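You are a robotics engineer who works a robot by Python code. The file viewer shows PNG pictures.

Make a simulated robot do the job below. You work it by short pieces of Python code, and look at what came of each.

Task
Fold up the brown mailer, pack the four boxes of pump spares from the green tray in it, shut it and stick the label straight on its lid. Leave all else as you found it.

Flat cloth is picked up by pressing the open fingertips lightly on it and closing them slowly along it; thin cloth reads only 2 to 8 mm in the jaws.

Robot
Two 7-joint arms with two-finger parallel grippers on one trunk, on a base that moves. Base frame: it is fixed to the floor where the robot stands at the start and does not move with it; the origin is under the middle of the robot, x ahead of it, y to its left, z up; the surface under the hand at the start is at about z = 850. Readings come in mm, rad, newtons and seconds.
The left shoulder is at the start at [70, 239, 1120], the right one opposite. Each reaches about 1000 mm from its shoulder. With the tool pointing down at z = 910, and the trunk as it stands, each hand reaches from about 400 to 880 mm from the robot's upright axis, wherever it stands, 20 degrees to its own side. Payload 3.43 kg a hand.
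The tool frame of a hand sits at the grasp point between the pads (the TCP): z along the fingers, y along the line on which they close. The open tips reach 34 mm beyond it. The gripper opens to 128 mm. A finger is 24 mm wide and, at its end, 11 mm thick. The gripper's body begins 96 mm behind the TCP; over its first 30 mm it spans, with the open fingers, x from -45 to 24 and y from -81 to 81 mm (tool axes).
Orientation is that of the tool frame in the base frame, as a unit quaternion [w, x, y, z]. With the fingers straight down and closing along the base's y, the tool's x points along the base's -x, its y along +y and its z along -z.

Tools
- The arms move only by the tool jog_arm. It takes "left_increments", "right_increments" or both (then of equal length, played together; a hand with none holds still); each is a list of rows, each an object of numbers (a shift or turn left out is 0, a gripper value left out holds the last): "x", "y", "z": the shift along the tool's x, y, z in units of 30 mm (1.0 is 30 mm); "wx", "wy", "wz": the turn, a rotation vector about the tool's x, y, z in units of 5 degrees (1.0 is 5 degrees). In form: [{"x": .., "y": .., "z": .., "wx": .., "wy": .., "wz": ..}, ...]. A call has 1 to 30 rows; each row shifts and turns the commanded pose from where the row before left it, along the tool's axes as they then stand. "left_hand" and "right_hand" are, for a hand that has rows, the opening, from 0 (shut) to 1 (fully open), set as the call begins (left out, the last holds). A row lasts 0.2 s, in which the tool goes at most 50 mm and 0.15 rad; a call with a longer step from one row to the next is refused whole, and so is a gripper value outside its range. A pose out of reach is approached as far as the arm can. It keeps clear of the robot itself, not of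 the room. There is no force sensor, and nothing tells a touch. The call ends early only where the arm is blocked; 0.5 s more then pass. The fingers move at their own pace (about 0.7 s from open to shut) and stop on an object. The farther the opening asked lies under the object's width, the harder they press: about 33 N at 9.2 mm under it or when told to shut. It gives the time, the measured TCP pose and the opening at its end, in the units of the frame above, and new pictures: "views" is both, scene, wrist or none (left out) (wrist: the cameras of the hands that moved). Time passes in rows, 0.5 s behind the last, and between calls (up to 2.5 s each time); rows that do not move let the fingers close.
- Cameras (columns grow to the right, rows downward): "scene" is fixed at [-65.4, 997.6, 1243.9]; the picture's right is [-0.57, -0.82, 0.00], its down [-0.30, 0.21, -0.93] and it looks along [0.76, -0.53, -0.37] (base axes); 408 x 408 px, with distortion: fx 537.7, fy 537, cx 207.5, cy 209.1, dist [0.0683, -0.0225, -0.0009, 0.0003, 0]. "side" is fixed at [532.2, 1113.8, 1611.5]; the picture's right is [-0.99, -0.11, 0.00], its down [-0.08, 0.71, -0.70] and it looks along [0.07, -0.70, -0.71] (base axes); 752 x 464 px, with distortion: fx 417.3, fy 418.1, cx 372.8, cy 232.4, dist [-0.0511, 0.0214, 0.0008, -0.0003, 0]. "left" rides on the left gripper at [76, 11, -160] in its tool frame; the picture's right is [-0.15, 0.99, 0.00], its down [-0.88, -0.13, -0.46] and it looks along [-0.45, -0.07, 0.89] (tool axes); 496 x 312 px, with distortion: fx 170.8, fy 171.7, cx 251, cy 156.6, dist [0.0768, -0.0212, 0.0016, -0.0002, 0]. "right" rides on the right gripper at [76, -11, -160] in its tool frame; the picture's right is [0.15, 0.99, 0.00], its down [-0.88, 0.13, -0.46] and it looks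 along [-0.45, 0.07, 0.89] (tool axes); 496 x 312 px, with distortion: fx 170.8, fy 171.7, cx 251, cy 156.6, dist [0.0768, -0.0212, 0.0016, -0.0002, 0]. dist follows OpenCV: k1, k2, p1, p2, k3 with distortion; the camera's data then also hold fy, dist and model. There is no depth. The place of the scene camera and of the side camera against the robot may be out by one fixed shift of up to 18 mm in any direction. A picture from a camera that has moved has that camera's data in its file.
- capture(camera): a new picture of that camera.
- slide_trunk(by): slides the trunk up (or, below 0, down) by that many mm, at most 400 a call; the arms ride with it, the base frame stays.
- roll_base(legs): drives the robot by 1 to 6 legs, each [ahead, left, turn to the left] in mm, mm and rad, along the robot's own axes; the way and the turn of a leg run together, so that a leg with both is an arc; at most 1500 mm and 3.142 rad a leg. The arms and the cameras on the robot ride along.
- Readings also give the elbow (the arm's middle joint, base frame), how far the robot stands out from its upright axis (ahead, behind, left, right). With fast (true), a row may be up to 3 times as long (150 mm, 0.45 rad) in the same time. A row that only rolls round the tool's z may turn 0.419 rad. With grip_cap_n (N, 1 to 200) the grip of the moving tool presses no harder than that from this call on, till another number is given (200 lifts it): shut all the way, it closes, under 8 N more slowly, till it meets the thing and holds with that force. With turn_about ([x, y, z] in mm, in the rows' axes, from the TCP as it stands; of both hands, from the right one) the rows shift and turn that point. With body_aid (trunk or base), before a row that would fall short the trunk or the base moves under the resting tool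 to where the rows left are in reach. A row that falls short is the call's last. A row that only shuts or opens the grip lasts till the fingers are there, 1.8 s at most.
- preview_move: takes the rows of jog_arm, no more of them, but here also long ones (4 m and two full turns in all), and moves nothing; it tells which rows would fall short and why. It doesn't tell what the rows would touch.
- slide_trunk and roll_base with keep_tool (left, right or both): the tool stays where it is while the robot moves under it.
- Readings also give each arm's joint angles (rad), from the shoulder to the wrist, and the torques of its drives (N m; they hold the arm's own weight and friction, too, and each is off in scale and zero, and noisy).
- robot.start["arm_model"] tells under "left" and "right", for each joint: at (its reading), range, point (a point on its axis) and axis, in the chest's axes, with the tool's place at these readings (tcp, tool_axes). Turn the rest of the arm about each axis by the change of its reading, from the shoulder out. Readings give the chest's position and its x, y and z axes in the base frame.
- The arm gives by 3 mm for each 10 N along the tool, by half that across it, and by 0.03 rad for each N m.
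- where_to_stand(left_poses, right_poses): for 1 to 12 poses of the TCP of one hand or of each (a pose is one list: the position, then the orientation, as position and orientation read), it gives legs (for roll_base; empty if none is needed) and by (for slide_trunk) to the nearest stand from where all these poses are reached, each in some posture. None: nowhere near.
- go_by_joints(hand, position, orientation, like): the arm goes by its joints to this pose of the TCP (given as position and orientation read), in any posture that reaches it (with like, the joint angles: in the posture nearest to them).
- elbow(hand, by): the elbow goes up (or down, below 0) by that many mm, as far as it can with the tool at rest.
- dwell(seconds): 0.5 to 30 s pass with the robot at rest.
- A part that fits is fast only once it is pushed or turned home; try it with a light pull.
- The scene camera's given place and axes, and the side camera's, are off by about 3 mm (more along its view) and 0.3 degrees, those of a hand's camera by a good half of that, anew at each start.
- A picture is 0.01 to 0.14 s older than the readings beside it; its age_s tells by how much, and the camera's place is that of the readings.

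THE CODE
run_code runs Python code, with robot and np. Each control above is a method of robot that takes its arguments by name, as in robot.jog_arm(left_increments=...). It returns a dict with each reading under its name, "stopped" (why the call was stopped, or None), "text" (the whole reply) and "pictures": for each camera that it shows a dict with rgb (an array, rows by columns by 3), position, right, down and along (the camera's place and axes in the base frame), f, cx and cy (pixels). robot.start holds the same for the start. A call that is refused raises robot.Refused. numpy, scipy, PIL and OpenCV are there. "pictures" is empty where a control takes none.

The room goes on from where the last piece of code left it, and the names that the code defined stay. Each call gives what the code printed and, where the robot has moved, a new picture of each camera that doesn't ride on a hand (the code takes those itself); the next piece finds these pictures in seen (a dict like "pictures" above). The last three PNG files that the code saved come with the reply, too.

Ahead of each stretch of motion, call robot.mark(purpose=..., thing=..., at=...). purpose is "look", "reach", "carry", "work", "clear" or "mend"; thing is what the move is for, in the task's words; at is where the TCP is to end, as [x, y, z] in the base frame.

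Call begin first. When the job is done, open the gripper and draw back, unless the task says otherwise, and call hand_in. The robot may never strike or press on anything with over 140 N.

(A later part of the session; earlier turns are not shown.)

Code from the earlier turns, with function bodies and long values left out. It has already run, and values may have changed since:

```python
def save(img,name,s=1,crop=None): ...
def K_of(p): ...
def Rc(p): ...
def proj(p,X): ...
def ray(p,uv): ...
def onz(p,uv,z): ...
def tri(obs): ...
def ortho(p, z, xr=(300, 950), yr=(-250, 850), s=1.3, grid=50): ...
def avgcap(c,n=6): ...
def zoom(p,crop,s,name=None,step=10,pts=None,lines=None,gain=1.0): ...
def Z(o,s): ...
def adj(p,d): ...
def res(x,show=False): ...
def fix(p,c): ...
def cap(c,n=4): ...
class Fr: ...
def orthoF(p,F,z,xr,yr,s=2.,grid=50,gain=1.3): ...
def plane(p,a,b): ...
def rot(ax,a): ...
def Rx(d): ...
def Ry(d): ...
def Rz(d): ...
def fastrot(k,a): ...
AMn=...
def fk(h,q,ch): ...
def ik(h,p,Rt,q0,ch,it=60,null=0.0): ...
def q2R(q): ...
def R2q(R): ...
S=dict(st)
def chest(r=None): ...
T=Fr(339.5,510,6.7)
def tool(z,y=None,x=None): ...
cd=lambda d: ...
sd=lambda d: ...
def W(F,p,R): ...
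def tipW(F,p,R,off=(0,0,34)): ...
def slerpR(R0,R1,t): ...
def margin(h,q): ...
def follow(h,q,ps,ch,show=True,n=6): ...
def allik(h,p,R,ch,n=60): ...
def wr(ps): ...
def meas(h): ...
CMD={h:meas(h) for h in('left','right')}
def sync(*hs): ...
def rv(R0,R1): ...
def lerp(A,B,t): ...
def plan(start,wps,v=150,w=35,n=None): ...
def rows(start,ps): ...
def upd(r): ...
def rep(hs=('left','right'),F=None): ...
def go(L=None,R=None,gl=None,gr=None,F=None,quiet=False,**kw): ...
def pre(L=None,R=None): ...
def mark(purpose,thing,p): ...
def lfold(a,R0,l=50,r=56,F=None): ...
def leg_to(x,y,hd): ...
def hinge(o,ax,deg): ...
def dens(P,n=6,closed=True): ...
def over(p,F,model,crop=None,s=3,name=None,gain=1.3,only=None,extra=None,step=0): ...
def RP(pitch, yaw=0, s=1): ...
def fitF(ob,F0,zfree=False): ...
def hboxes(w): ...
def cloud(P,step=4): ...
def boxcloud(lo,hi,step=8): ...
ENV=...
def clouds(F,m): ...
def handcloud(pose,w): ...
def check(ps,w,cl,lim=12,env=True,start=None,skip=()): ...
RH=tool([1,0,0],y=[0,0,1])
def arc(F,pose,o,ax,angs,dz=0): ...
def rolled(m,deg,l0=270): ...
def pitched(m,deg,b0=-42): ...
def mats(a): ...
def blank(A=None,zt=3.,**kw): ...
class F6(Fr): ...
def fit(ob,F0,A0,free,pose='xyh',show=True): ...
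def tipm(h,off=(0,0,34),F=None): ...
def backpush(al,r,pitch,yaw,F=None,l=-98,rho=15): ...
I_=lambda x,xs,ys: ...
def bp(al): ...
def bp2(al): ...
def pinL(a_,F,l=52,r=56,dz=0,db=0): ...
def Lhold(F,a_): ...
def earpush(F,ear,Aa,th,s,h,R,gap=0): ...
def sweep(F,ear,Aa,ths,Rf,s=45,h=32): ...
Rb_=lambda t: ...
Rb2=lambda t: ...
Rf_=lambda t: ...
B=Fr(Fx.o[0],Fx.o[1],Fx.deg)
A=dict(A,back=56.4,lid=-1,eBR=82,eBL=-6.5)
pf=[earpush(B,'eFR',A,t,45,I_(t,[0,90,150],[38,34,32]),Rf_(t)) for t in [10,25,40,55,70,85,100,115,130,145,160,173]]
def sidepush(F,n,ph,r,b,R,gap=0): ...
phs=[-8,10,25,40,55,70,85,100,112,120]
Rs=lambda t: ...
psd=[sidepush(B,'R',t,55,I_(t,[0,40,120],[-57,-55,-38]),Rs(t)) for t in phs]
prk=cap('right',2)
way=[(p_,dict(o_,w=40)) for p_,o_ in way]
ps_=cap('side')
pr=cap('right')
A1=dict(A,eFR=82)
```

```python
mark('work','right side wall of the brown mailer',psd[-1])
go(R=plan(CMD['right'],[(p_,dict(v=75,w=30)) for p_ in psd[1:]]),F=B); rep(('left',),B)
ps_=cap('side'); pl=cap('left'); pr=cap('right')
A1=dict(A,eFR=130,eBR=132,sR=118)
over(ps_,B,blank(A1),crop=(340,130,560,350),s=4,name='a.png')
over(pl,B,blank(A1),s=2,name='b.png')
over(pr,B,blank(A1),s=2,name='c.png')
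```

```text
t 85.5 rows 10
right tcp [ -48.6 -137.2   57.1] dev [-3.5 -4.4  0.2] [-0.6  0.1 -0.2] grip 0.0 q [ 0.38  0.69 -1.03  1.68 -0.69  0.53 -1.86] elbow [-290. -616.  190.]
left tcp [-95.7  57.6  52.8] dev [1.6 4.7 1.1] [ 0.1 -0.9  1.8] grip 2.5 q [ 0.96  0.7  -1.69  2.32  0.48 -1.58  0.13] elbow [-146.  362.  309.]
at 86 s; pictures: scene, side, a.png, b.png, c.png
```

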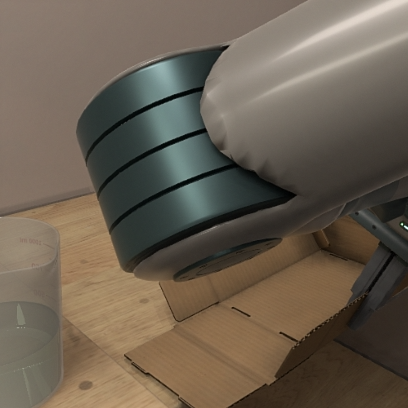

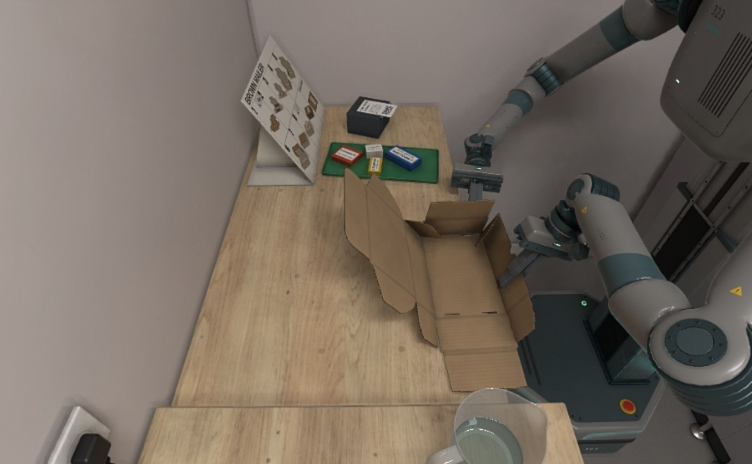

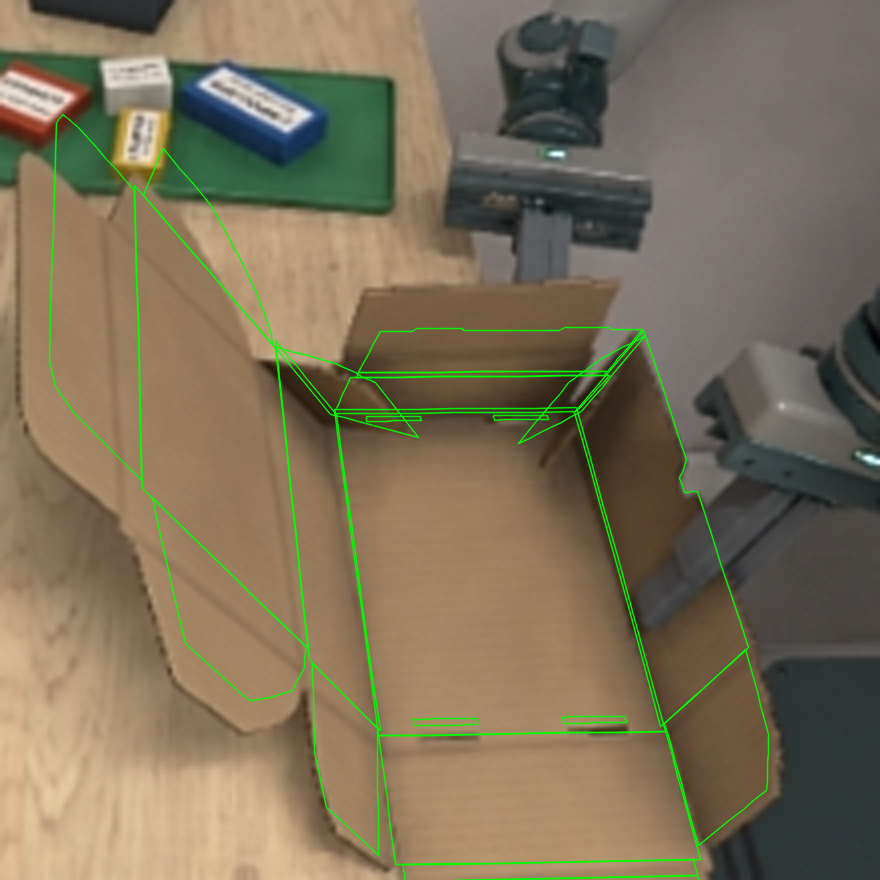

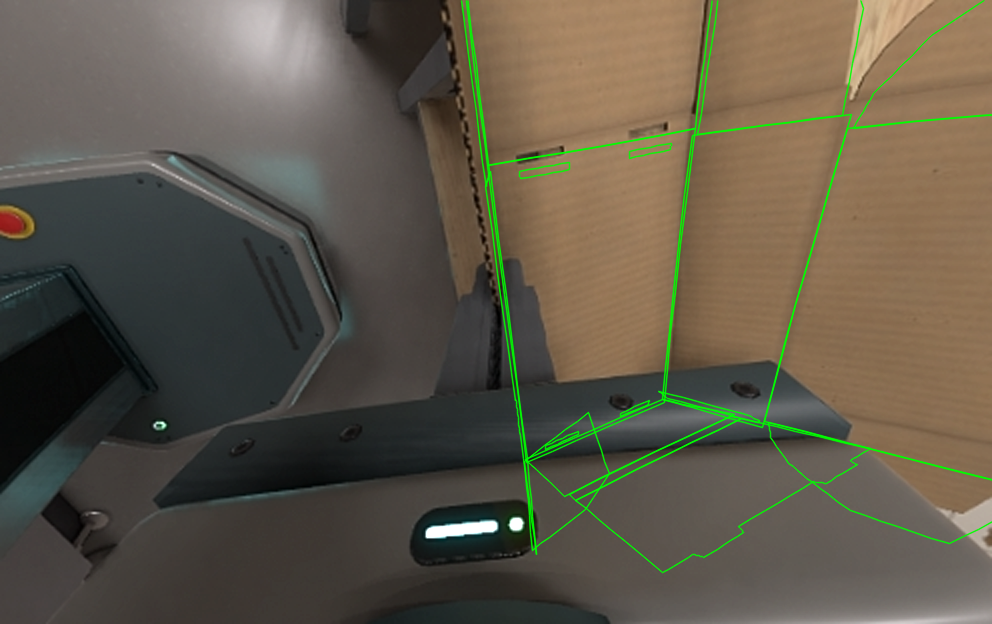

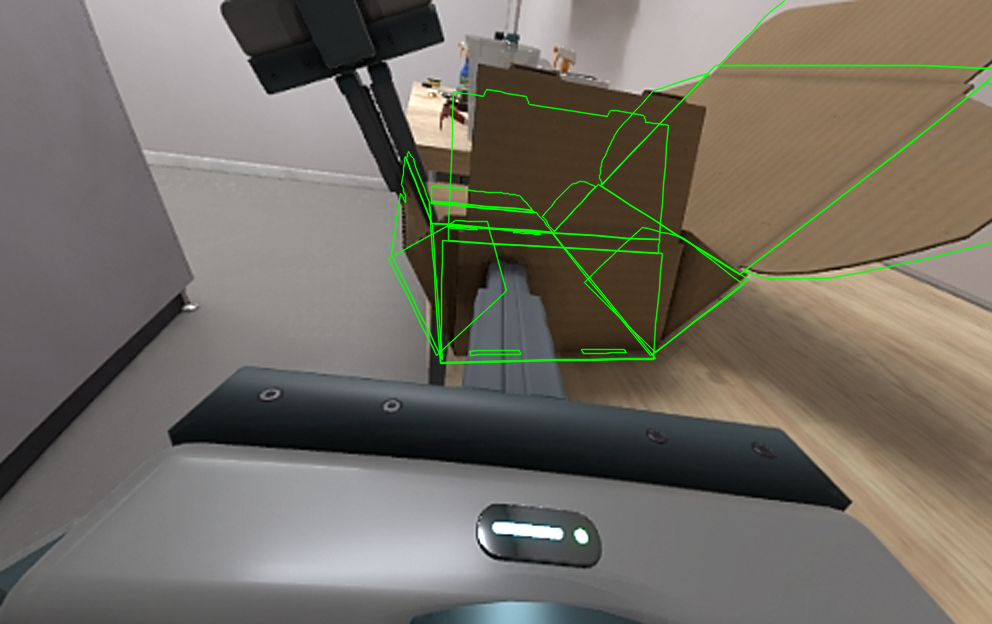

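```python
def pinR(a_,F,l=-65,r=56,P_=55,back=0,dz=0,dn=0):
    R_=Ry(a_-90)@RP(P_); c=np.array([-76.5,l,1.5+dz])+Ry(a_)@[-r,0,dn]
    return W(F,c-R_[:,2]*back,R_)
tgt=pinR(68,B); pr0=pinR(68,B,back=76)
way=[(tipW(B,(-55,-148,50),RP(8,-10)),dict(v=90,r=15,w=40)),(tipW(B,(-112,-165,62),RP(16,-6)),dict(v=130,r=25,w=40)),(tipW(B,(-128,-135,112),Ry(-14)@RP(40,0)),dict(v=150,r=25,w=40)),(pr0,dict(v=120,w=40))]
tr=plan(CMD['right'],way)
cl=clouds(B,blank(A,eFR=84,sR=52,back=52)); cl['Lhand']=handcloud(CMD['left'],3)
check(tr[4:]+[tgt],30,cl,lim=14)
print([B.l(p_[0]+p_[1]@[0,0,34]).round(0).tolist() for p_ in tr])
_=follow('right',np.array(S['right_joint angles']),[w_[0] for w_ in way]+[tgt],chest())
pre(R=tr+[tgt])
```

```text
close: {'tip+/sR': (1.3, 0.5), 'tip+/s1R': (5.0, 0.5), 'tip+/s2R': (5.8, 0.5), 'fin+/s2R': (8.7, 0.5), 'tip+/front': (13.5, 8), 'fin+/front': (13.5, 8)}
[[-41.0, -107.0, 53.0], [-46.0, -123.0, 52.0], [-53.0, -140.0, 51.0], [-70.0, -152.0, 53.0], [-94.0, -159.0, 58.0], [-113.0, -159.0, 70.0], [-119.0, -151.0, 84.0], [-124.0, -143.0, 97.0], [-125.0, -132.0, 105.0], [-120.0, -115.0, 100.0], [-113.0, -97.0, 90.0], [-110.0, -89.0, 85.0]]
  right 0.0 0.84 [ 0.35  0.76 -0.98  1.67 -0.69  0.63 -1.86] elbow [-303. -643.  204.]
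  right 0.0 0.62 [ 0.42  0.92 -1.13  1.89 -0.85  0.51 -1.66] elbow [-304. -690.  254.]
  right 0.0 0.2 [ 0.83  0.92 -1.46  2.31 -2.22  0.61 -0.31] elbow [-219. -692.  320.]
  right 0.0 0.17 [ 0.62  0.63 -1.23  2.34 -2.58  1.2  -0.22] elbow [-211. -595.  218.]
  right 0.0 0.2 [ 0.5   0.49 -1.17  2.14 -2.64  1.14 -0.36] elbow [-232. -543.  170.]
preview: every row is in reach
at 86 s; pictures: scene, side
```

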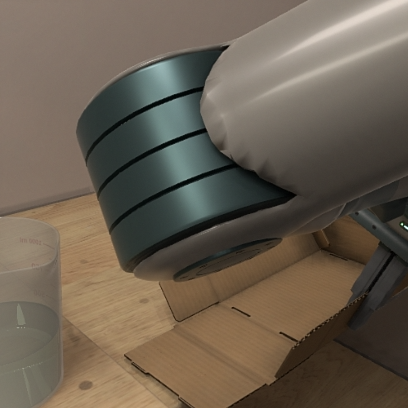

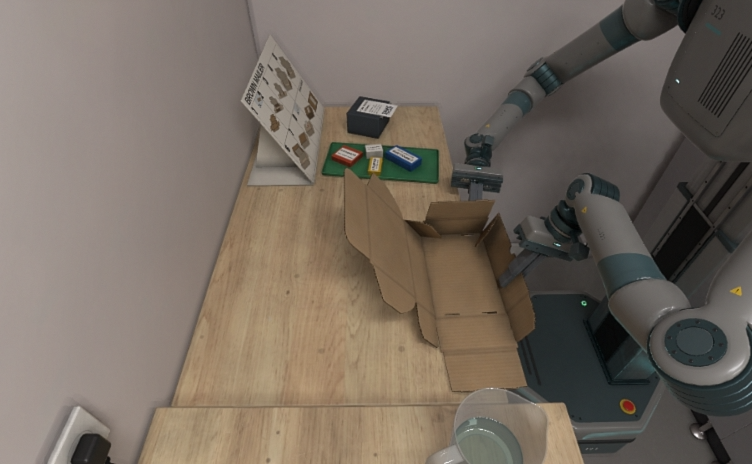

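```python
print(AMn['right']['rng'].round(2).tolist()); print(AMn['left']['rng'].round(2).tolist())
def TB(x,y,d=0): 
    o=T.w([x,y,0]); return Fr(o[0],o[1],T.deg+d)
Bs=TB(39,-195); Bt=TB(90,-195)
q0=np.array(S['right_joint angles'])
for P_ in (30,40,55):
    print('P',P_)
    ps=[way[0][0],way[1][0],pinR(68,B,back=90,P_=P_),pinR(68,B,P_=P_),pinR(68,Bs,P_=P_),pinR(90,Bt,P_=P_)]
    _=follow('right',q0,ps,chest())
```

```text
[[-1.15, 2.97], [-0.4, 2.57], [-2.57, 2.57], [0.03, 2.51], [-2.86, 2.86], [-2.01, 2.01], [-3.0, 3.0]]
[[-1.15, 2.97], [-0.4, 2.57], [-2.57, 2.57], [0.03, 2.51], [-2.86, 2.86], [-2.01, 2.01], [-3.0, 3.0]]
P 30
  right 0.0 0.84 [ 0.35  0.76 -0.98  1.67 -0.69  0.63 -1.86] elbow [-303. -643.  204.]
  right 0.0 0.62 [ 0.42  0.92 -1.13  1.89 -0.85  0.51 -1.66] elbow [-304. -690.  254.]
  right 0.0 0.39 [ 0.72  0.89 -1.46  2.13 -2.09  0.31 -0.7 ] elbow [-235. -680.  287.]
  right 0.0 0.41 [ 0.57  0.65 -1.32  1.97 -2.17  0.43 -0.73] elbow [-230. -604.  211.]
  right 0.0 0.52 [ 0.63  1.01 -1.4   1.96 -1.13  0.3  -1.73] elbow [-277. -716.  307.]
  right 0.0 0.59 [ 0.81  0.88 -1.39  1.68 -0.94  0.67 -1.48] elbow [-213. -679.  307.]
P 40
  right 0.0 0.84 [ 0.35  0.76 -0.98  1.67 -0.69  0.63 -1.86] elbow [-303. -643.  204.]
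  right 0.0 0.62 [ 0.42  0.92 -1.13  1.89 -0.85  0.51 -1.66] elbow [-304. -690.  254.]
  right 0.0 0.26 [ 0.6   0.82 -1.26  2.26 -2.39  0.69 -0.42] elbow [-245. -661.  254.]
  right 0.0 0.29 [ 0.46  0.58 -1.14  2.06 -2.41  0.76 -0.58] elbow [-254. -579.  179.]
  right 0.0 0.42 [ 0.51  0.99 -1.2   2.08 -1.94  0.46 -0.96] elbow [-296. -711.  287.]
  right 0.0 0.48 [ 0.73  0.85 -1.21  1.76 -1.39  0.8  -1.09] elbow [-220. -672.  290.]
P 55
  right 0.0 0.84 [ 0.35  0.76 -0.98  1.67 -0.69  0.63 -1.86] elbow [-303. -643.  204.]
  right 0.0 0.62 [ 0.42  0.92 -1.13  1.89 -0.85  0.51 -1.66] elbow [-304. -690.  254.]
  right 0.0 0.13 [ 0.63  0.65 -1.23  2.38 -2.56  1.21 -0.2 ] elbow [-210. -603.  225.]
  right 0.0 0.17 [ 0.5   0.49 -1.17  2.14 -2.64  1.14 -0.36] elbow [-232. -543.  170.]
  right 0.0 0.26 [ 0.41  0.9  -1.03  2.21 -2.38  0.88 -0.58] elbow [-302. -686.  250.]
  right 0.0 0.34 [ 0.71  0.78 -1.08  1.86 -1.78  1.09 -0.74] elbow [-209. -649.  271.]
at 86 s; pictures: none, as the robot has not moved
```

```python
def RR(p,s=1,yaw=0): return Rz(yaw)@tool([0,s*cd(p),-sd(p)],x=[-1,0,0])
P_=46
ps=[way[0][0],way[1][0],pinR(68,B,back=90,P_=P_),pinR(68,B,P_=P_),pinR(68,Bs,P_=P_),pinR(90,Bt,P_=P_),pinR(90,Bt,P_=P_,back=90),
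    W(Bt,(-60,-200,140),slerpR(RP(P_),RR(20),.5)),W(Bt,(0,-190,100),RR(20)),W(Bt,(0,-130,90),RR(20)),W(Bt,(0,-120,80),RR(55)),W(Bt,(0,-116,50),RR(90))]
_=follow('right',q0,ps,chest())
```

```text
right 0.0 0.84 [ 0.35  0.76 -0.98  1.67 -0.69  0.63 -1.86] elbow [-303. -643.  204.]
  right 0.0 0.62 [ 0.42  0.92 -1.13  1.89 -0.85  0.51 -1.66] elbow [-304. -690.  254.]
  right 0.0 0.2 [ 0.6   0.76 -1.23  2.32 -2.48  0.9  -0.32] elbow [-236. -642.  241.]
  right 0.0 0.23 [ 0.44  0.54 -1.1   2.1  -2.51  0.94 -0.51] elbow [-256. -562.  167.]
  right 0.0 0.37 [ 0.4   0.95 -1.05  2.14 -2.15  0.66 -0.78] elbow [-310. -700.  264.]
  right 0.0 0.42 [ 0.68  0.82 -1.1   1.81 -1.59  0.94 -0.92] elbow [-222. -662.  274.]
  right 0.0 0.63 [ 0.73  0.97 -1.03  1.88 -1.44  1.02 -0.97] elbow [-242. -706.  322.]
  right 0.0 0.64 [ 0.52  1.05 -0.78  1.74 -1.1   0.99 -2.14] elbow [-297. -730.  318.]
  right 24.3 0.02 [ 0.42  0.39  0.07  1.25 -1.57  1.79 -2.98] elbow [-240. -534.  162.]
  right 21.8 0.02 [ 0.4   0.35 -0.03  1.32 -1.57  1.68 -2.98] elbow [-246. -516.  150.]
  right 0.0 0.04 [ 0.55  0.57 -0.53  1.62 -1.86  1.52 -2.59] elbow [-213. -586.  209.]
  right 0.0 0.37 [ 0.9   0.56 -1.15  1.66 -2.13  1.63 -2.18] elbow [-127. -571.  283.]
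at 86 s; pictures: none, as the robot has not moved
```

```python
def pinR(a_,F,l=-68,r=56,P_=78,back=0,dz=0,dn=0):
    R_=Ry(a_-90)@RP(P_)@Rz(180); c=np.array([-76.5,l,1.5+dz])+Ry(a_)@[-r,0,dn]
    return W(F,c-R_[:,2]*back,R_)
ch=chest()
way=[(tipW(B,(-55,-148,50),RP(8,-10)),dict(v=90,r=15,w=40)),(tipW(B,(-112,-168,62),RP(12,-14)),dict(v=130,r=25,w=40)),(tipW(B,(-150,-180,105),RP(16,-24)),dict(v=170,w=40))]
o_=follow('right',q0,[w_[0] for w_ in way],ch); qa=o_[-1][0]
pr0=pinR(68,B,back=95)
for m_,q_,pts in allik('right',*pr0,ch,40)[:40:3]: print(round(m_,2),q_.round(2),T.l(pts[3]).round(0))
```

```text
right 0.0 0.84 [ 0.35  0.76 -0.98  1.67 -0.69  0.63 -1.86] elbow [-303. -643.  204.]
  right 0.0 0.59 [ 0.24  0.9  -1.    1.92 -0.77  0.41 -1.78] elbow [-346. -688.  234.]
  right 0.0 0.28 [ 0.35  1.08 -1.28  2.24 -0.89 -0.05 -1.61] elbow [-345. -733.  297.]
0.15 [ 1.    0.34 -1.56  2.36  0.62 -1.74  0.25] [ -81. -480.  285.]
0.15 [ 1.23  0.31 -1.79  2.36  0.68 -1.58  0.46] [ -40. -472.  363.]
0.15 [ 1.69  0.09 -2.26  2.36 -2.46  1.18 -2.19] [  -3. -383.  541.]
0.06 [ 0.67  0.28 -1.22  2.36  0.47 -1.95 -0.1 ] [-161. -457.  187.]
0.03 [ 0.62  0.26 -1.16  2.36  0.43 -1.98 -0.17] [-177. -448.  172.]
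0.02 [ 0.62  0.26 -1.17  2.36 -2.71  1.97  2.98] [-175. -449.  174.]
0.02 [ 0.6   0.25 -1.15  2.36  0.42 -1.99 -0.19] [-183. -445.  167.]
0.02 [ 0.91  0.33 -1.46  2.36 -2.55  1.8  -2.98] [-101. -478.  257.]
at 86 s; pictures: none, as the robot has not moved
```

```python
way[2]=(tipW(B,(-135,-185,100),RP(18,-22)),dict(v=170,w=40))
o_=follow('right',q0,[w_[0] for w_ in way],ch,show=False); qa=o_[-1][0]; print(qa.round(2))
pr0=pinR(68,B,back=100,P_=74)
qb,e,_=ik('right',*pr0,np.array([1.1,0.33,-1.66,2.36,0.65,-1.66,0.35]),ch); print(qb.round(2),e)
def jpath(h,qa,qb,ch,n=12): return [fk(h,qa+(qb-qa)*t,ch)[:2] for t in np.linspace(0,1,n+1)]
jp=jpath('right',qa,qb,ch)
for p_ in jp: print(B.l(p_[0]+p_[1]@[0,0,34]).round(0),(B.R.T@p_[1][:,2]).round(2))
cl=clouds(B,blank(A,eFR=84,sR=52,back=52)); cl['Lhand']=handcloud(CMD['left'],3)
check(jp+[pinR(68,B,P_=74)],30,cl,lim=40)
ps=[pinR(68,B,P_=74),pinR(68,Bs,P_=74),pinR(90,Bt,P_=74),pinR(90,Bt,P_=74,back=90),W(Bt,(-40,-190,150),slerpR(RP(74)@Rz(180),RR(20),.5)),W(Bt,(0,-190,100),RR(20)),W(Bt,(0,-130,90),RR(20)),W(Bt,(0,-120,80),RR(55)),W(Bt,(0,-116,50),RR(90))]
_=follow('right',qb,ps,ch)
```

```text
[ 0.49  1.09 -1.39  2.2  -0.92 -0.02 -1.52]
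[ 1.08  0.4  -1.64  2.4   0.62 -1.6   0.3 ] 1.490495744625073e-09
[-135. -185.  100.] [ 0.36  0.88 -0.31]
[-102. -165.  123.] [ 0.44  0.86 -0.25]
[ -74. -148.  140.] [ 0.52  0.83 -0.23]
[ -51. -133.  151.] [ 0.57  0.79 -0.23]
[ -35. -119.  156.] [ 0.61  0.75 -0.26]
[ -26. -106.  156.] [ 0.63  0.71 -0.32]
[-24. -93. 152.] [ 0.63  0.67 -0.39]
[-28. -81. 145.] [ 0.61  0.63 -0.48]
[-40. -72. 136.] [ 0.58  0.59 -0.57]
[-56. -67. 127.] [ 0.53  0.53 -0.66]
[-77. -67. 119.] [ 0.47  0.47 -0.75]
[-99. -73. 114.] [ 0.41  0.38 -0.83]
[-121.  -86.  112.] [ 0.36  0.28 -0.89]
close: {'tip+/s2R': (19.2, 1.5), 'fin+/s2R': (14.2, 2), 'tip+/s1R': (39.5, 1), 'rail/s2R': (29.9, 5.5), 'tip+/front': (16.5, 12.5), 'fin+/front': (16.5, 13), 'tip-/front': (13.5, 13), 'fin-/front': (13.5, 13), 'tip+/eFR': (32.2, 12.5), 'tip-/eFR': (29.9, 12.5), 'fin-/eFR': (29.9, 13), 'tip-/table': (36.0, 13), 'tip+/base': (24.3, 13), 'tip-/base': (22.8, 13), 'fin+/eFR': (32.2, 13)}
  right 0.0 0.15 [ 0.97  0.37 -1.7   2.14  0.49 -1.4   0.2 ] elbow [ -93. -494.  274.]
  right 0.0 0.21 [ 0.96  0.82 -1.68  2.3   0.48 -1.18  0.03] elbow [-175. -660.  323.]
  right 0.0 0.26 [ 1.14  0.72 -1.62  1.91  1.25 -1.11 -0.36] elbow [-121. -628.  364.]
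  right 0.0 0.48 [ 1.25  0.81 -1.55  2.03  1.38 -1.22 -0.37] elbow [-129. -657.  409.]
  right 0.0 0.55 [ 1.08  0.97 -1.35  1.59  2.07 -1.22 -0.47] elbow [-192. -705.  388.]
  right 0.0 0.48 [ 0.69  0.85 -0.97  1.25  2.38 -1.21 -0.17] elbow [-225. -673.  286.]
  right 0.0 0.52 [ 0.61  0.75 -0.84  1.32  2.21 -1.16 -0.05] elbow [-225. -643.  250.]
  right 0.0 0.73 [ 0.92  0.81 -1.21  1.62  1.62 -1.07  0.6 ] elbow [-173. -658.  323.]
  right 0.0 0.59 [ 1.12  0.6  -1.5   1.66  1.18 -1.42  1.06] elbow [ -97. -586.  348.]
at 86 s; pictures: none, as the robot has not moved
```

```python
way[2]=(tipW(B,(-138,-178,104),RP(18,-20)),dict(v=170,w=40))
mark('clear','right side wall of the brown mailer',way[-1][0])
go(R=plan(CMD['right'],way),F=B); rep(('left',),B)
ps_=cap('side'); pl=cap('left'); pr=cap('right')
A1=dict(A,eFR=84,eBR=84,sR=50,back=54)
over(ps_,B,blank(A1),crop=(340,130,560,350),s=4,name='a.png')
over(pl,B,blank(A1),s=2,name='b.png')
over(pr,B,blank(A1),s=2,name='c.png')
```

```text
t 87.7 rows 8
right tcp [-151.5 -208.8  117.7] dev [-2.4 -0.5  3.2] [ 0.2 -0.   0.1] grip 0.0 q [ 0.52  1.1  -1.42  2.22 -0.85  0.   -1.59] elbow [-316. -733.  317.]
left tcp [-97.7  53.6  54. ] dev [-0.4  0.7  2.3] [ 0.2 -0.2  0. ] grip 2.7 q [ 0.97  0.7  -1.7   2.31  0.5  -1.56  0.11] elbow [-146.  364.  309.]
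at 88 s; pictures: scene, side, a.png, b.png, c.png
```

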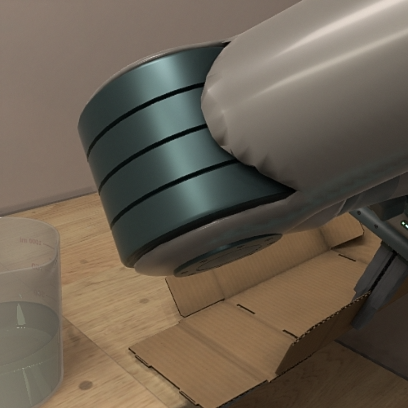

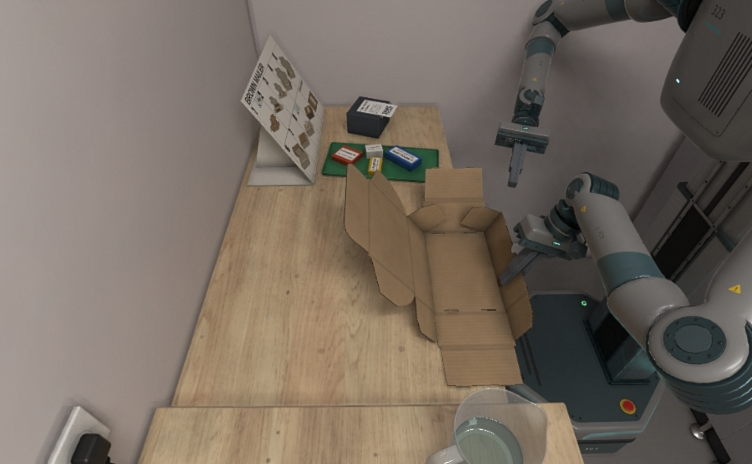

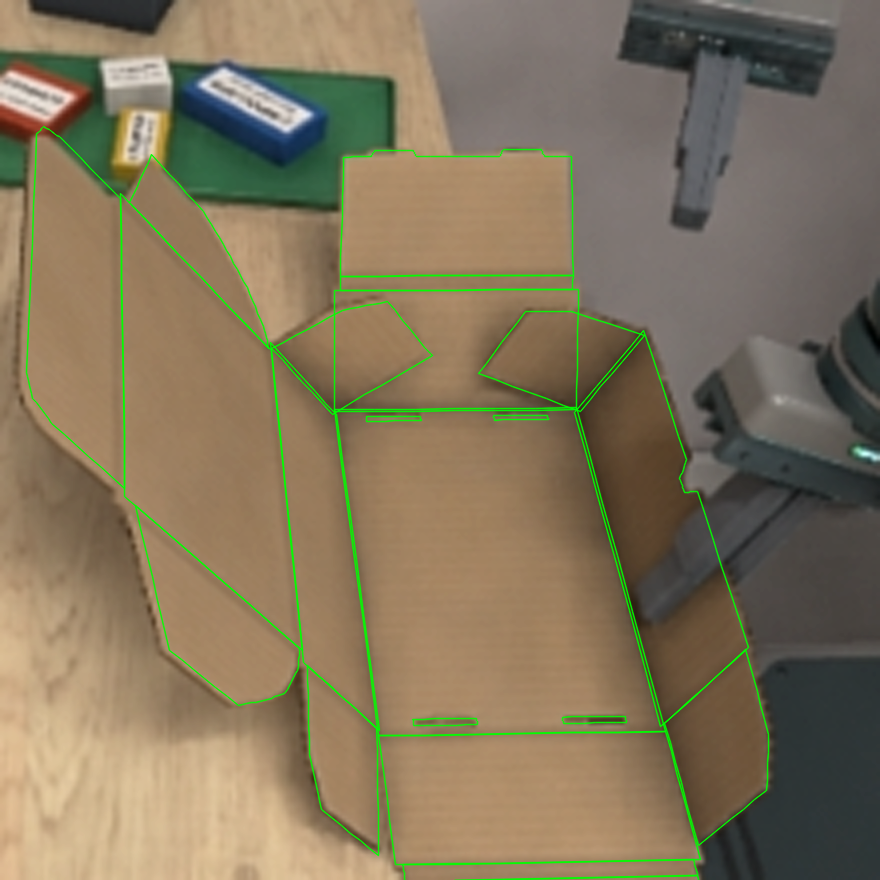

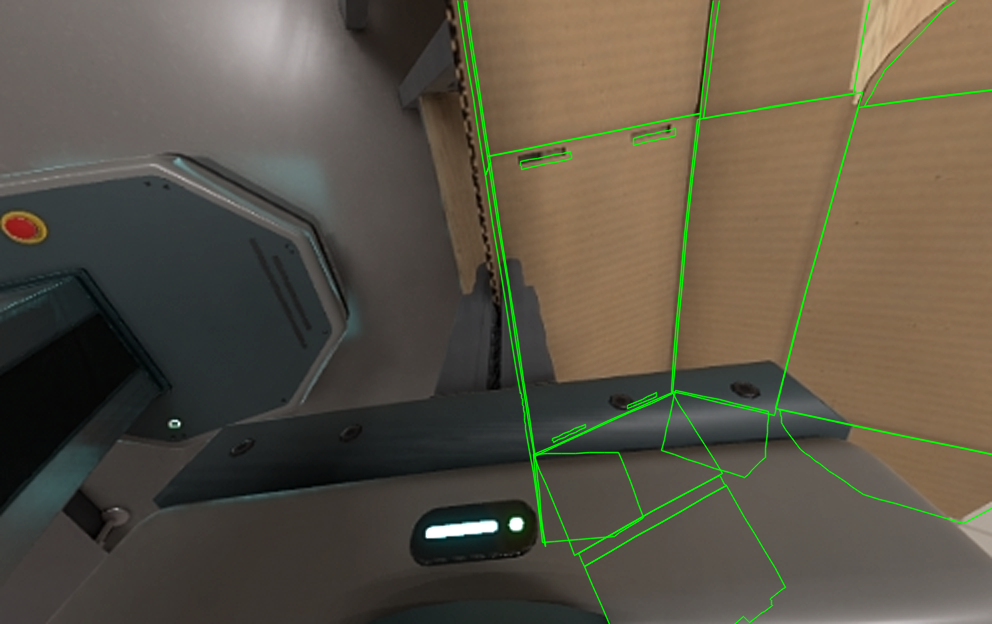

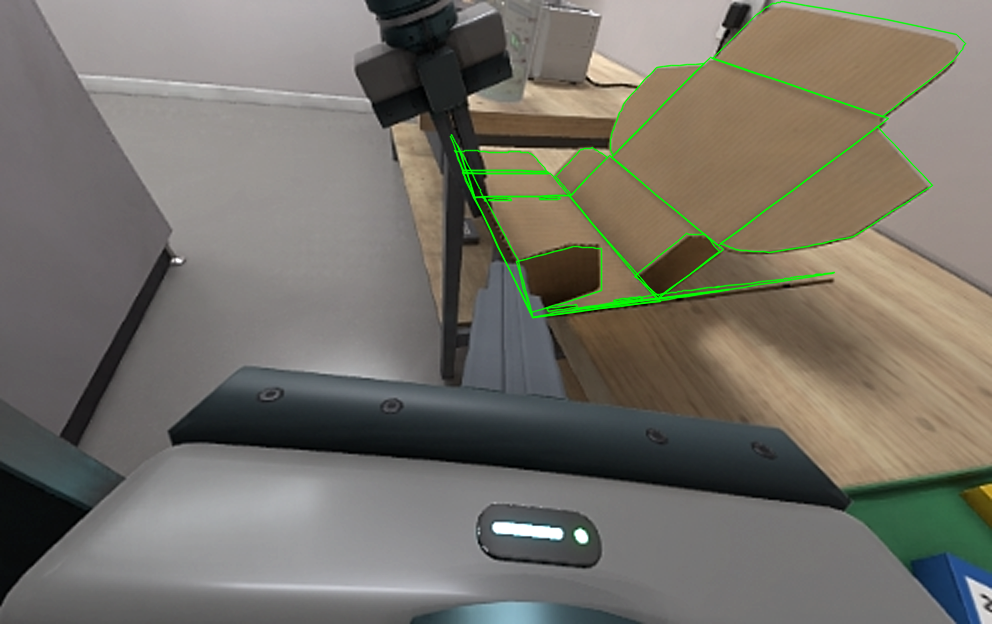

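```python
A=dict(A,eFR=83,eBR=83,sR=49,back=53)
ch=chest(); qa=np.array(S['right_joint angles'])
pr0=pinR(68,B,back=95,P_=74)
qb,e,_=ik('right',*pr0,np.array([1.1,0.36,-1.66,2.38,0.62,-1.6,0.3]),ch); print(qb.round(2),e)
jp=jpath('right',qa,qb,ch)
cl=clouds(B,blank(A)); cl['Lhand']=handcloud(CMD['left'],3)
out=check(jp,0,cl,lim=30)
assert min([v_[0] for v_ in out.values()]+[99])>10
mark('reach','front wall of the brown mailer',pinR(68,B,P_=74))
r=robot.go_by_joints(hand='right',position=[float(x) for x in pr0[0]],orientation=[float(x) for x in R2q(pr0[1])],like=[float(x) for x in qb])
upd(r); print(r['text'][:600]); CMD['right']=pr0; rep(F=B)
ps_=cap('side'); pr=cap('right')
over(ps_,B,blank(A),crop=(340,130,600,350),s=4,name='a.png')
over(pr,B,blank(A),s=2,name='c.png')
```

```text
[ 1.08  0.4  -1.65  2.39  0.61 -1.58  0.3 ] 1.2584672582287496e-10
close: {'rail/s2R': (29.8, 5.5), 'tip+/front': (28.9, 11)}
t: 91.7
left_position: [277.5, 530.2, 902.5]
left_orientation: [0.127, 0.653, 0.733, 0.145]
left_grip_width: 2.7
left_joint angles: [0.969, 0.696, -1.698, 2.314, 0.49, -1.566, 0.108]
left_joint torques: [16.75, 5.04, 6.53, 5.66, 0.32, 0.16, 0.35]
left_elbow: [152.0, 854.8, 1159.0]
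right_position: [262.2, 380.4, 987.7]
right_orientation: [-0.231, 0.745, -0.626, 0.023]
right_grip_width: 0.0
right_joint angles: [1.077, 0.405, -1.649, 2.402, 0.606, -1.592, 0.307]
right_joint torques: [15.3, 1.29, 6.1, 3.45, -0.57, -0.12, 0.02]
right_elbow: [322.7, 0.6, 1168.1]
trunk travel left (down, up): [-840.0
left tcp [-98.6  53.2  52.5] dev [-1.3  0.3  0.8] [ 0.2 -0.2 -0.1] grip 2.7 q [ 0.97  0.7  -1.7   2.31  0.49 -1.57  0.11] elbow [-146.  364.  309.]
right tcp [-131.7  -93.7  137.7] dev [-0.1  0.5 -0.4] [-0.1  0.1 -0.1] grip 0.0 q [ 1.08  0.4  -1.65  2.4   0.61 -1.59  0.31] elbow [ -76. -504.  318.]
at 92 s; pictures: scene, side, a.png, c.png
```

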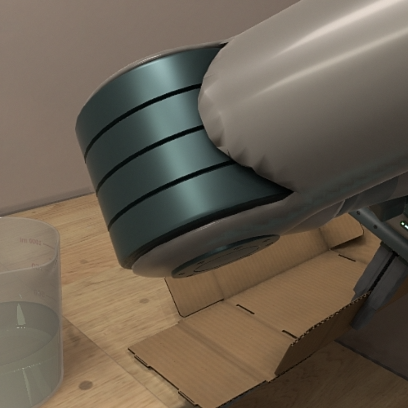

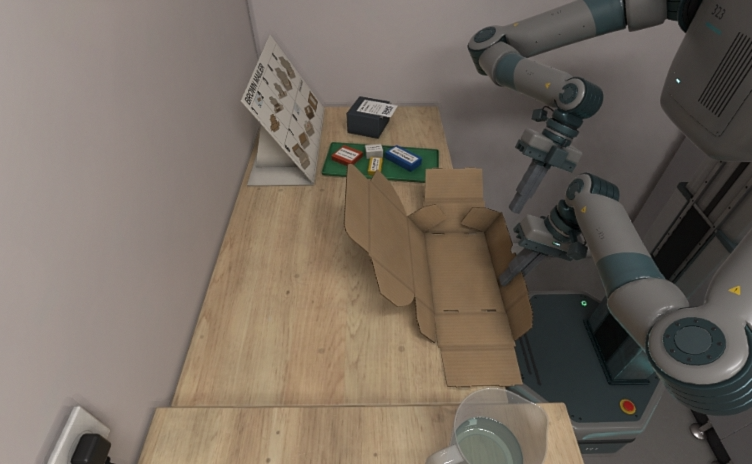

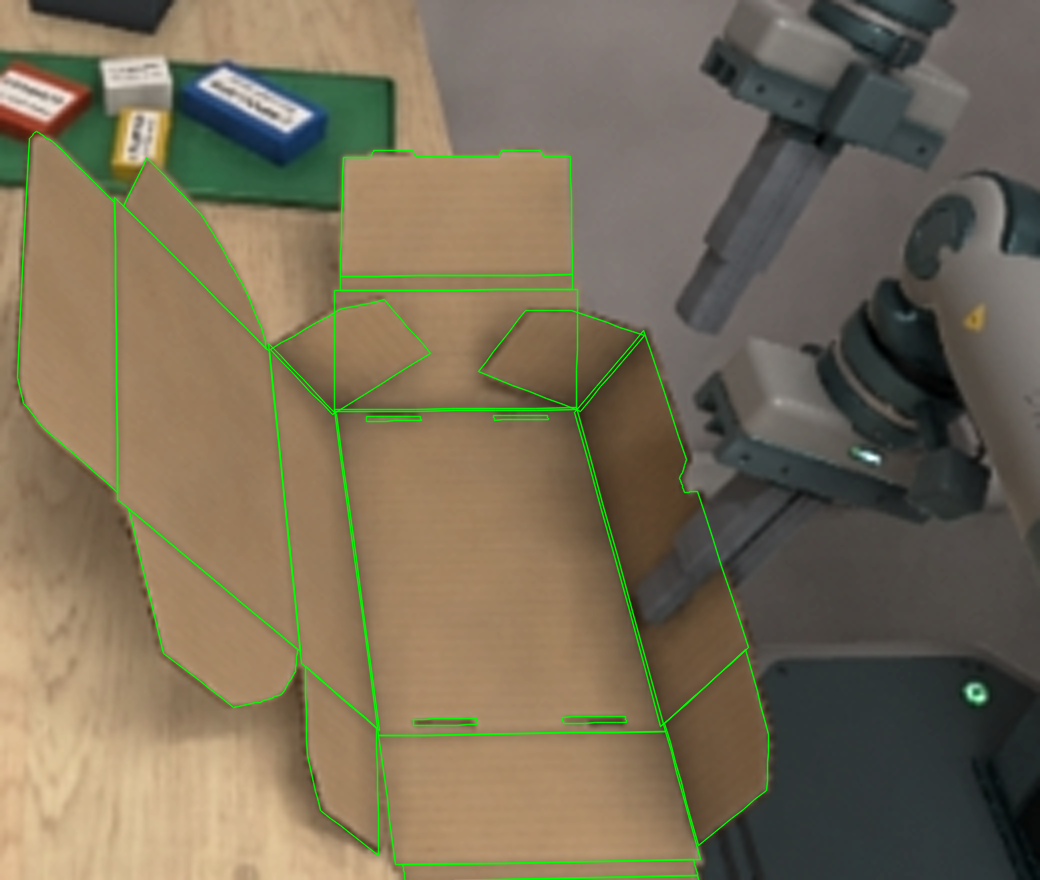

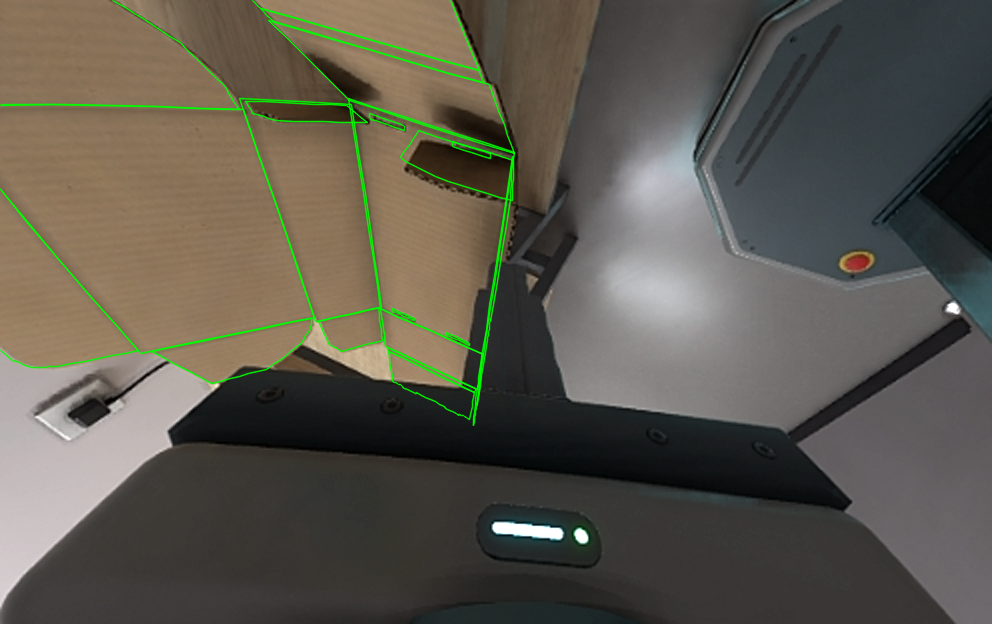

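```python
Bs=TB(39.5,-195); Bt=TB(92,-195)
def RPd(p,y): return RP(p,y,-1)@Rz(180)   # pointing right, camera below
print((RP(0,10,-1)[:,2]).round(2))
ql=np.array(S['left_joint angles'])
for nm,Rf in (('below',RPd),):
    Lb_=lambda t:Rf(I_(t,[0,50,90,170],[27,26,25,25]),-I_(t,[0,60,150,170],[8,0,-4,-7]))
    Lf_=lambda t:Rf(25,-I_(t,[0,60,150,170],[-12,-4,4,7]))
    Ls_=lambda t:Rf(I_(t,[0,60,120],[4,6,12]),-I_(t,[0,40,120],[-36,-36,-36]))
    seqL=[]
    for t in (-15,30,90,170):
        p_=earpush(Bs,'eBL',A,t,45,I_(t,[0,90,150],[42,34,30]),Lb_(t)); seqL.append(p_)
        cl=clouds(Bs,blank(A,eBL=max(t,-6))); cl['R']=handcloud(pinR(68,Bs,P_=74),3); print('b',t,end=' '); check([p_],0,cl,lim=25,skip=('eBL',))
    for t in (-15,30,90,170):
        p_=earpush(Bs,'eFL',A,t,45,I_(t,[0,90,150],[38,34,32]),Lf_(t)); seqL.append(p_)
        cl=clouds(Bs,blank(A,eBL=82,eFL=max(t,0))); cl['R']=handcloud(pinR(68,Bs,P_=74),3); print('f',t,end=' '); check([p_],0,cl,lim=25,skip=('eFL',))
    for t in (-8,40,80,108):
        p_=sidepush(Bs,'L',t,55,I_(t,[0,40,120],[-58,-56,-38]),Ls_(t)); seqL.append(p_)
        cl=clouds(Bs,blank(A,eBL=max(82,t+10),eFL=max(82,t+10),sL=max(t,0))); cl['R']=handcloud(pinR(68,Bs,P_=74),3); print('s',t,end=' '); check([p_],0,cl,lim=25,skip=('sL','s1L','s2L'))
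    seqL+=[tipW(Bs,(-110,170,80),Ls_(108)),tipW(Bt,(45,120,110),Ry(15)@RH),tipW(Bt,(35,118,85),Ry(3)@RH)]
    up_=W(B,B.l(CMD['left'][0])-B.R.T@CMD['left'][1][:,2]*70,B.R.T@CMD['left'][1])
    mid=tipW(Bs,(20,230,90),Rf(45,0))
    _=follow('left',ql,[up_,mid]+seqL,ch)
```

```text
[ 0.17 -0.98  0.  ]
b -15 close: {'tip+/table': (9.1, 0), 'tip-/table': (9.2, 0), 'cam/table': (12.4, 0)}
b 30 close: {'tip-/sL': (24.7, 0)}
b 90 close: {}
b 170 close: {'tip+/back': (6.5, 0), 'fin+/back': (14.5, 0), 'tip-/back': (15.0, 0), 'rail/wL': (22.8, 0), 'cam/s2L': (22.5, 0)}
f -15 close: {}
f 30 close: {'tip+/sL': (24.8, 0)}
f 90 close: {}
f 170 close: {'tip+/front': (16.5, 0), 'tip-/front': (6.7, 0), 'fin-/front': (10.7, 0), 'cam/s2L': (22.7, 0)}
s -8 close: {'tip+/table': (9.5, 0), 'tip-/table': (18.7, 0)}
s 40 close: {'tip+/table': (15.5, 0), 'tip-/table': (21.6, 0)}
s 80 close: {'tip+/eFL': (24.3, 0), 'tip-/eFL': (17.8, 0)}
s 108 close: {'fin-/front': (24.0, 0), 'tip+/eFL': (21.9, 0), 'tip-/eFL': (12.3, 0)}
  left 0.0 0.03 [ 1.11  0.7  -1.73  2.48  0.62 -1.66  0.22] elbow [-119.  361.  353.]
  left 0.0 0.1 [ 1.04  0.94 -1.43  1.72  1.94 -0.84 -1.13] elbow [-188.  437.  374.]
  left 0.0 0.68 [ 0.88  0.43 -1.09  0.79  2.18 -1.29 -1.81] elbow [-111.  263.  267.]
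  left 0.0 0.7 [ 0.75  0.56 -0.96  1.11  2.09 -1.18 -1.62] elbow [-158.  314.  248.]
  left 0.0 0.79 [ 0.63  0.61 -0.9   1.4   1.97 -0.98 -1.4 ] elbow [-197.  334.  228.]
  left 0.0 0.91 [ 0.6   0.52 -0.9   1.41  1.85 -0.85 -1.29] elbow [-195.  302.  207.]
  left 0.0 0.56 [ 0.17  0.89 -0.85  1.96  1.76 -0.55 -1.22] elbow [-359.  429.  232.]
  left 0.0 0.57 [ 0.25  0.85 -0.79  1.87  1.84 -0.71 -1.28] elbow [-334.  417.  227.]
  left 0.0 0.66 [ 0.39  0.72 -0.82  1.75  1.83 -0.88 -1.27] elbow [-281.  376.  209.]
  left 0.0 0.77 [ 0.43  0.62 -0.87  1.69  1.79 -0.98 -1.31] elbow [-257.  338.  191.]
  left 0.0 0.75 [-0.22  0.39 -0.25  1.62  2.11 -0.69 -1.9 ] elbow [-486.  268.  115.]
  left 0.0 0.72 [-0.24  0.45 -0.26  1.79  1.96 -0.61 -1.67] elbow [-490.  290.  125.]
  left 0.0 0.6 [-0.17  0.52 -0.39  1.92  1.72 -0.45 -1.36] elbow [-464.  313.  134.]
  left 0.0 0.56 [-0.11  0.53 -0.49  1.96  1.42 -0.39 -1.05] elbow [-441.  314.  133.]
  left 0.0 0.39 [-0.31  0.69 -0.4   2.12  1.63 -0.33 -1.21] elbow [-505.  375.  181.]
  left 0.0 0.27 [-0.03 -0.07 -0.47  1.96 -0.71 -0.78 -0.97] elbow [-416.   66.   83.]
  left 0.0 0.32 [-0.12 -0.08 -0.44  1.78 -1.27 -0.46 -0.44] elbow [-450.   63.   84.]
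at 92 s; pictures: none, as the robot has not moved
```

```python
tgt=pinR(68,B,P_=74,dn=-0.8)
mark('reach','front wall of the brown mailer',tgt)
go(R=plan(CMD['right'],[(pinR(68,B,P_=74,back=70,dn=-0.8),dict(v=70)),(tgt,dict(v=110))]),gr=0.24,F=B)
pr=cap('right',2)
go(R=[CMD['right']],gr=0,F=B); rep(('left',),B)
over(pr,B,blank(A),s=2,name='c.png')
```

```text
t 93.5 rows 7
right tcp [-98.8 -67.6  52.9] dev [-0.6  0.4 -0.2] [-0.1  0.2  0. ] grip 30.9 q [ 0.99  0.37 -1.72  2.15  0.49 -1.4   0.22] elbow [ -91. -489.  281.]
t 94.0 rows 1
right tcp [-98.1 -67.2  53.8] dev [0.1 0.8 0.7] [-0.   0.1 -0.2] grip 2.7 q [ 0.99  0.37 -1.72  2.15  0.49 -1.4   0.22] elbow [ -92. -493.  282.]
left tcp [-99.   53.2  52.5] dev [-1.8  0.2  0.8] [-0.  -0.1  0.2] grip 2.7 q [ 0.97  0.7  -1.7   2.32  0.5  -1.57  0.11] elbow [-146.  364.  309.]
at 94 s; pictures: scene, side, c.png
```

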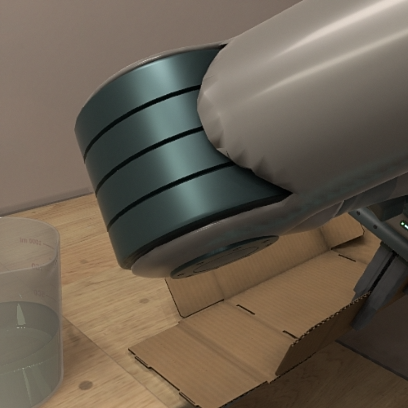

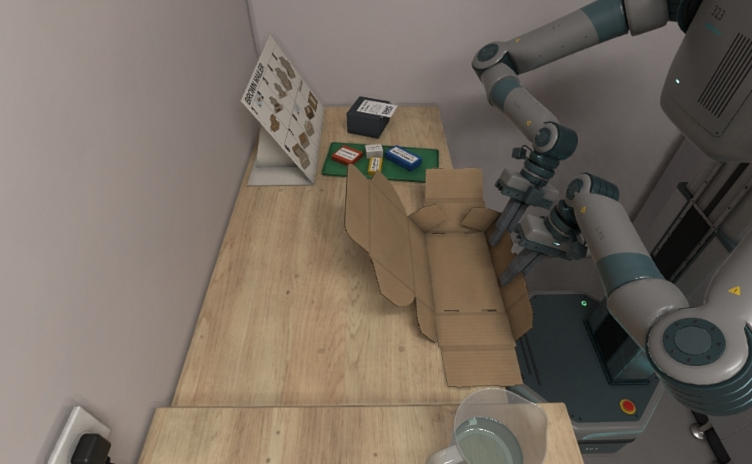

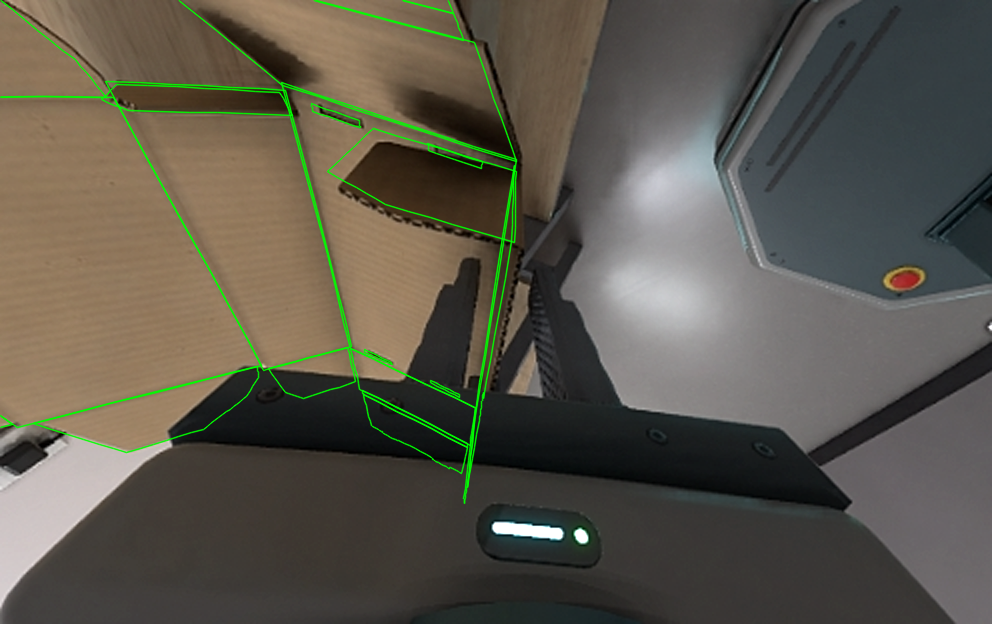

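```python
GR=(B.l(CMD['right'][0]),B.R.T@CMD['right'][1])
def Rhold(F,a_,dz=0):
    o=np.array([-76.5,0,1.5]); Q=Ry(a_-68); return W(F,o+Q@(GR[0]-o)+[0,0,dz],Q@GR[1])
Bs=TB(39.5,-195)
Lb_=lambda t:RPd(I_(t,[0,50,90,170],[29,27,25,25]),-I_(t,[0,60,150,170],[8,0,-4,-7]))
lb0=earpush(Bs,'eBL',A,-22,45,44,Lb_(0)); print(Bs.l(lb0[0]+lb0[1]@[0,0,34]))
lb0=tipW(Bs,(138,166,29),Lb_(0))
Lw=[(tipW(B,(-108,62,88),Ry(-18)@RPd(72,0)),dict(v=110,w=40,r=20)),(tipW(Bs,(-20,228,95),RPd(48,-2)),dict(v=150,w=40,r=40)),(tipW(Bs,(140,218,42),Lb_(0)),dict(v=200,w=40,r=25)),(lb0,dict(v=130))]
trL=[CMD['left']]*2+plan(CMD['left'],Lw)
trR=[CMD['right']]*4+plan(CMD['right'],[Rhold(Bs,68)],v=125)
print(len(trL),len(trR))
for i,p_ in enumerate(trL):
    pR=trR[min(i,len(trR)-1)]; d_=pR[0]-CMD['right'][0]; Fi=Fr(B.o[0]+d_[0],B.o[1]+d_[1],B.deg)
    cl=clouds(Fi,blank(A)); cl['R']=handcloud(pR,3)
    print(i,T.l(p_[0]).round(0),round(T.l(Fi.o)[1]),end=' '); check([p_],26,cl,lim=20)
o_=follow('left',np.array(S['left_joint angles']),[w_[0] for w_ in Lw],ch)
def armclear(pts,name='jug'):
    c_=ENV[name]; out=[]
    for a_,b_ in ((pts[1],pts[3]),(pts[3],pts[5])):
        t=np.clip(((c_-a_)@(b_-a_))/((b_-a_)@(b_-a_)),0,1); out.append(np.linalg.norm(c_-a_-t[:,None]*(b_-a_),axis=1).min().round(0))
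    return out
print([armclear(x[3]) for x in o_],[armclear(x[3],'table2') for x in o_])
pre(L=trL,R=trR)
```

```text
[127.1332576  152.8149653   18.43907262]
16 12
0 [-58.  27.  52.] -26 close: {'tip+/front': (11.0, 0), 'fin+/front': (11.0, 0), 'tip-/front': (14.9, 0), 'fin-/front': (14.9, 0)}
1 [-58.  27.  52.] -26 close: {'tip+/front': (11.0, 0), 'fin+/front': (11.0, 0), 'tip-/front': (14.9, 0), 'fin-/front': (14.9, 0)}
2 [-61.  30.  61.] -26 close: {'tip+/front': (11.5, 0), 'fin+/front': (11.9, 0), 'tip-/front': (14.1, 0), 'fin-/front': (14.0, 0)}
3 [-67.  35.  81.] -26 close: {'tip+/front': (12.6, 0), 'fin+/front': (17.7, 0), 'tip-/front': (12.6, 0), 'fin-/front': (17.2, 0)}
4 [-73.  41. 101.] -37 close: {'tip+/front': (13.7, 0), 'tip-/front': (12.0, 0)}
5 [-68.  47. 118.] -61 close: {'tip-/front': (9.3, 0), 'tip-/eFL': (14.0, 0)}
6 [-43.  50. 119.] -86 close: {'tip-/front': (13.7, 0), 'tip-/eFL': (10.8, 0)}
7 [-17.  52. 120.] -110 close: {}
8 [ 13.  54. 118.] -135 close: {}
9 [ 48.  55. 109.] -159 close: {}
10 [86. 54. 96.] -184 close: {}
11 [123.  54.  81.] -195 close: {'wrist/jug': (12.9, 0)}
12 [160.  53.  67.] -195 close: {'wrist/jug': (5.3, 0)}
13 [182.  37.  55.] -195 close: {'tip-/eBL': (11.1, 0)}
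14 [182.  12.  48.] -195 close: {'tip-/eBL': (-1.6, 0)}
15 [182.   0.  45.] -195 close: {'tip+/table': (18.6, 0), 'tip-/table': (18.6, 0), 'tip-/eBL': (-1.6, 0), 'fin-/eBL': (13.1, 0)}
  left 0.0 0.07 [ 1.    0.99 -1.56  2.44  0.72 -1.17 -0.08] elbow [-209.  450.  370.]
  left 0.0 0.15 [ 1.06  0.99 -1.48  1.86  1.83 -0.83 -1.01] elbow [-199.  450.  387.]
  left 0.0 0.62 [ 0.95  0.48 -1.11  0.71  2.21 -1.39 -1.84] elbow [-103.  283.  293.]
  left 0.0 0.63 [ 0.9   0.42 -1.01  0.75  2.09 -1.34 -1.77] elbow [-104.  257.  273.]
[[np.float64(278.0), np.float64(246.0)], [np.float64(281.0), np.float64(131.0)], [np.float64(153.0), np.float64(60.0)], [np.float64(153.0), np.float64(91.0)]] [[np.float64(345.0), np.float64(317.0)], [np.float64(358.0), np.float64(264.0)], [np.float64(247.0), np.float64(134.0)], [np.float64(230.0), np.float64(151.0)]]
preview: every row is in reach
at 94 s; pictures: scene, side
```

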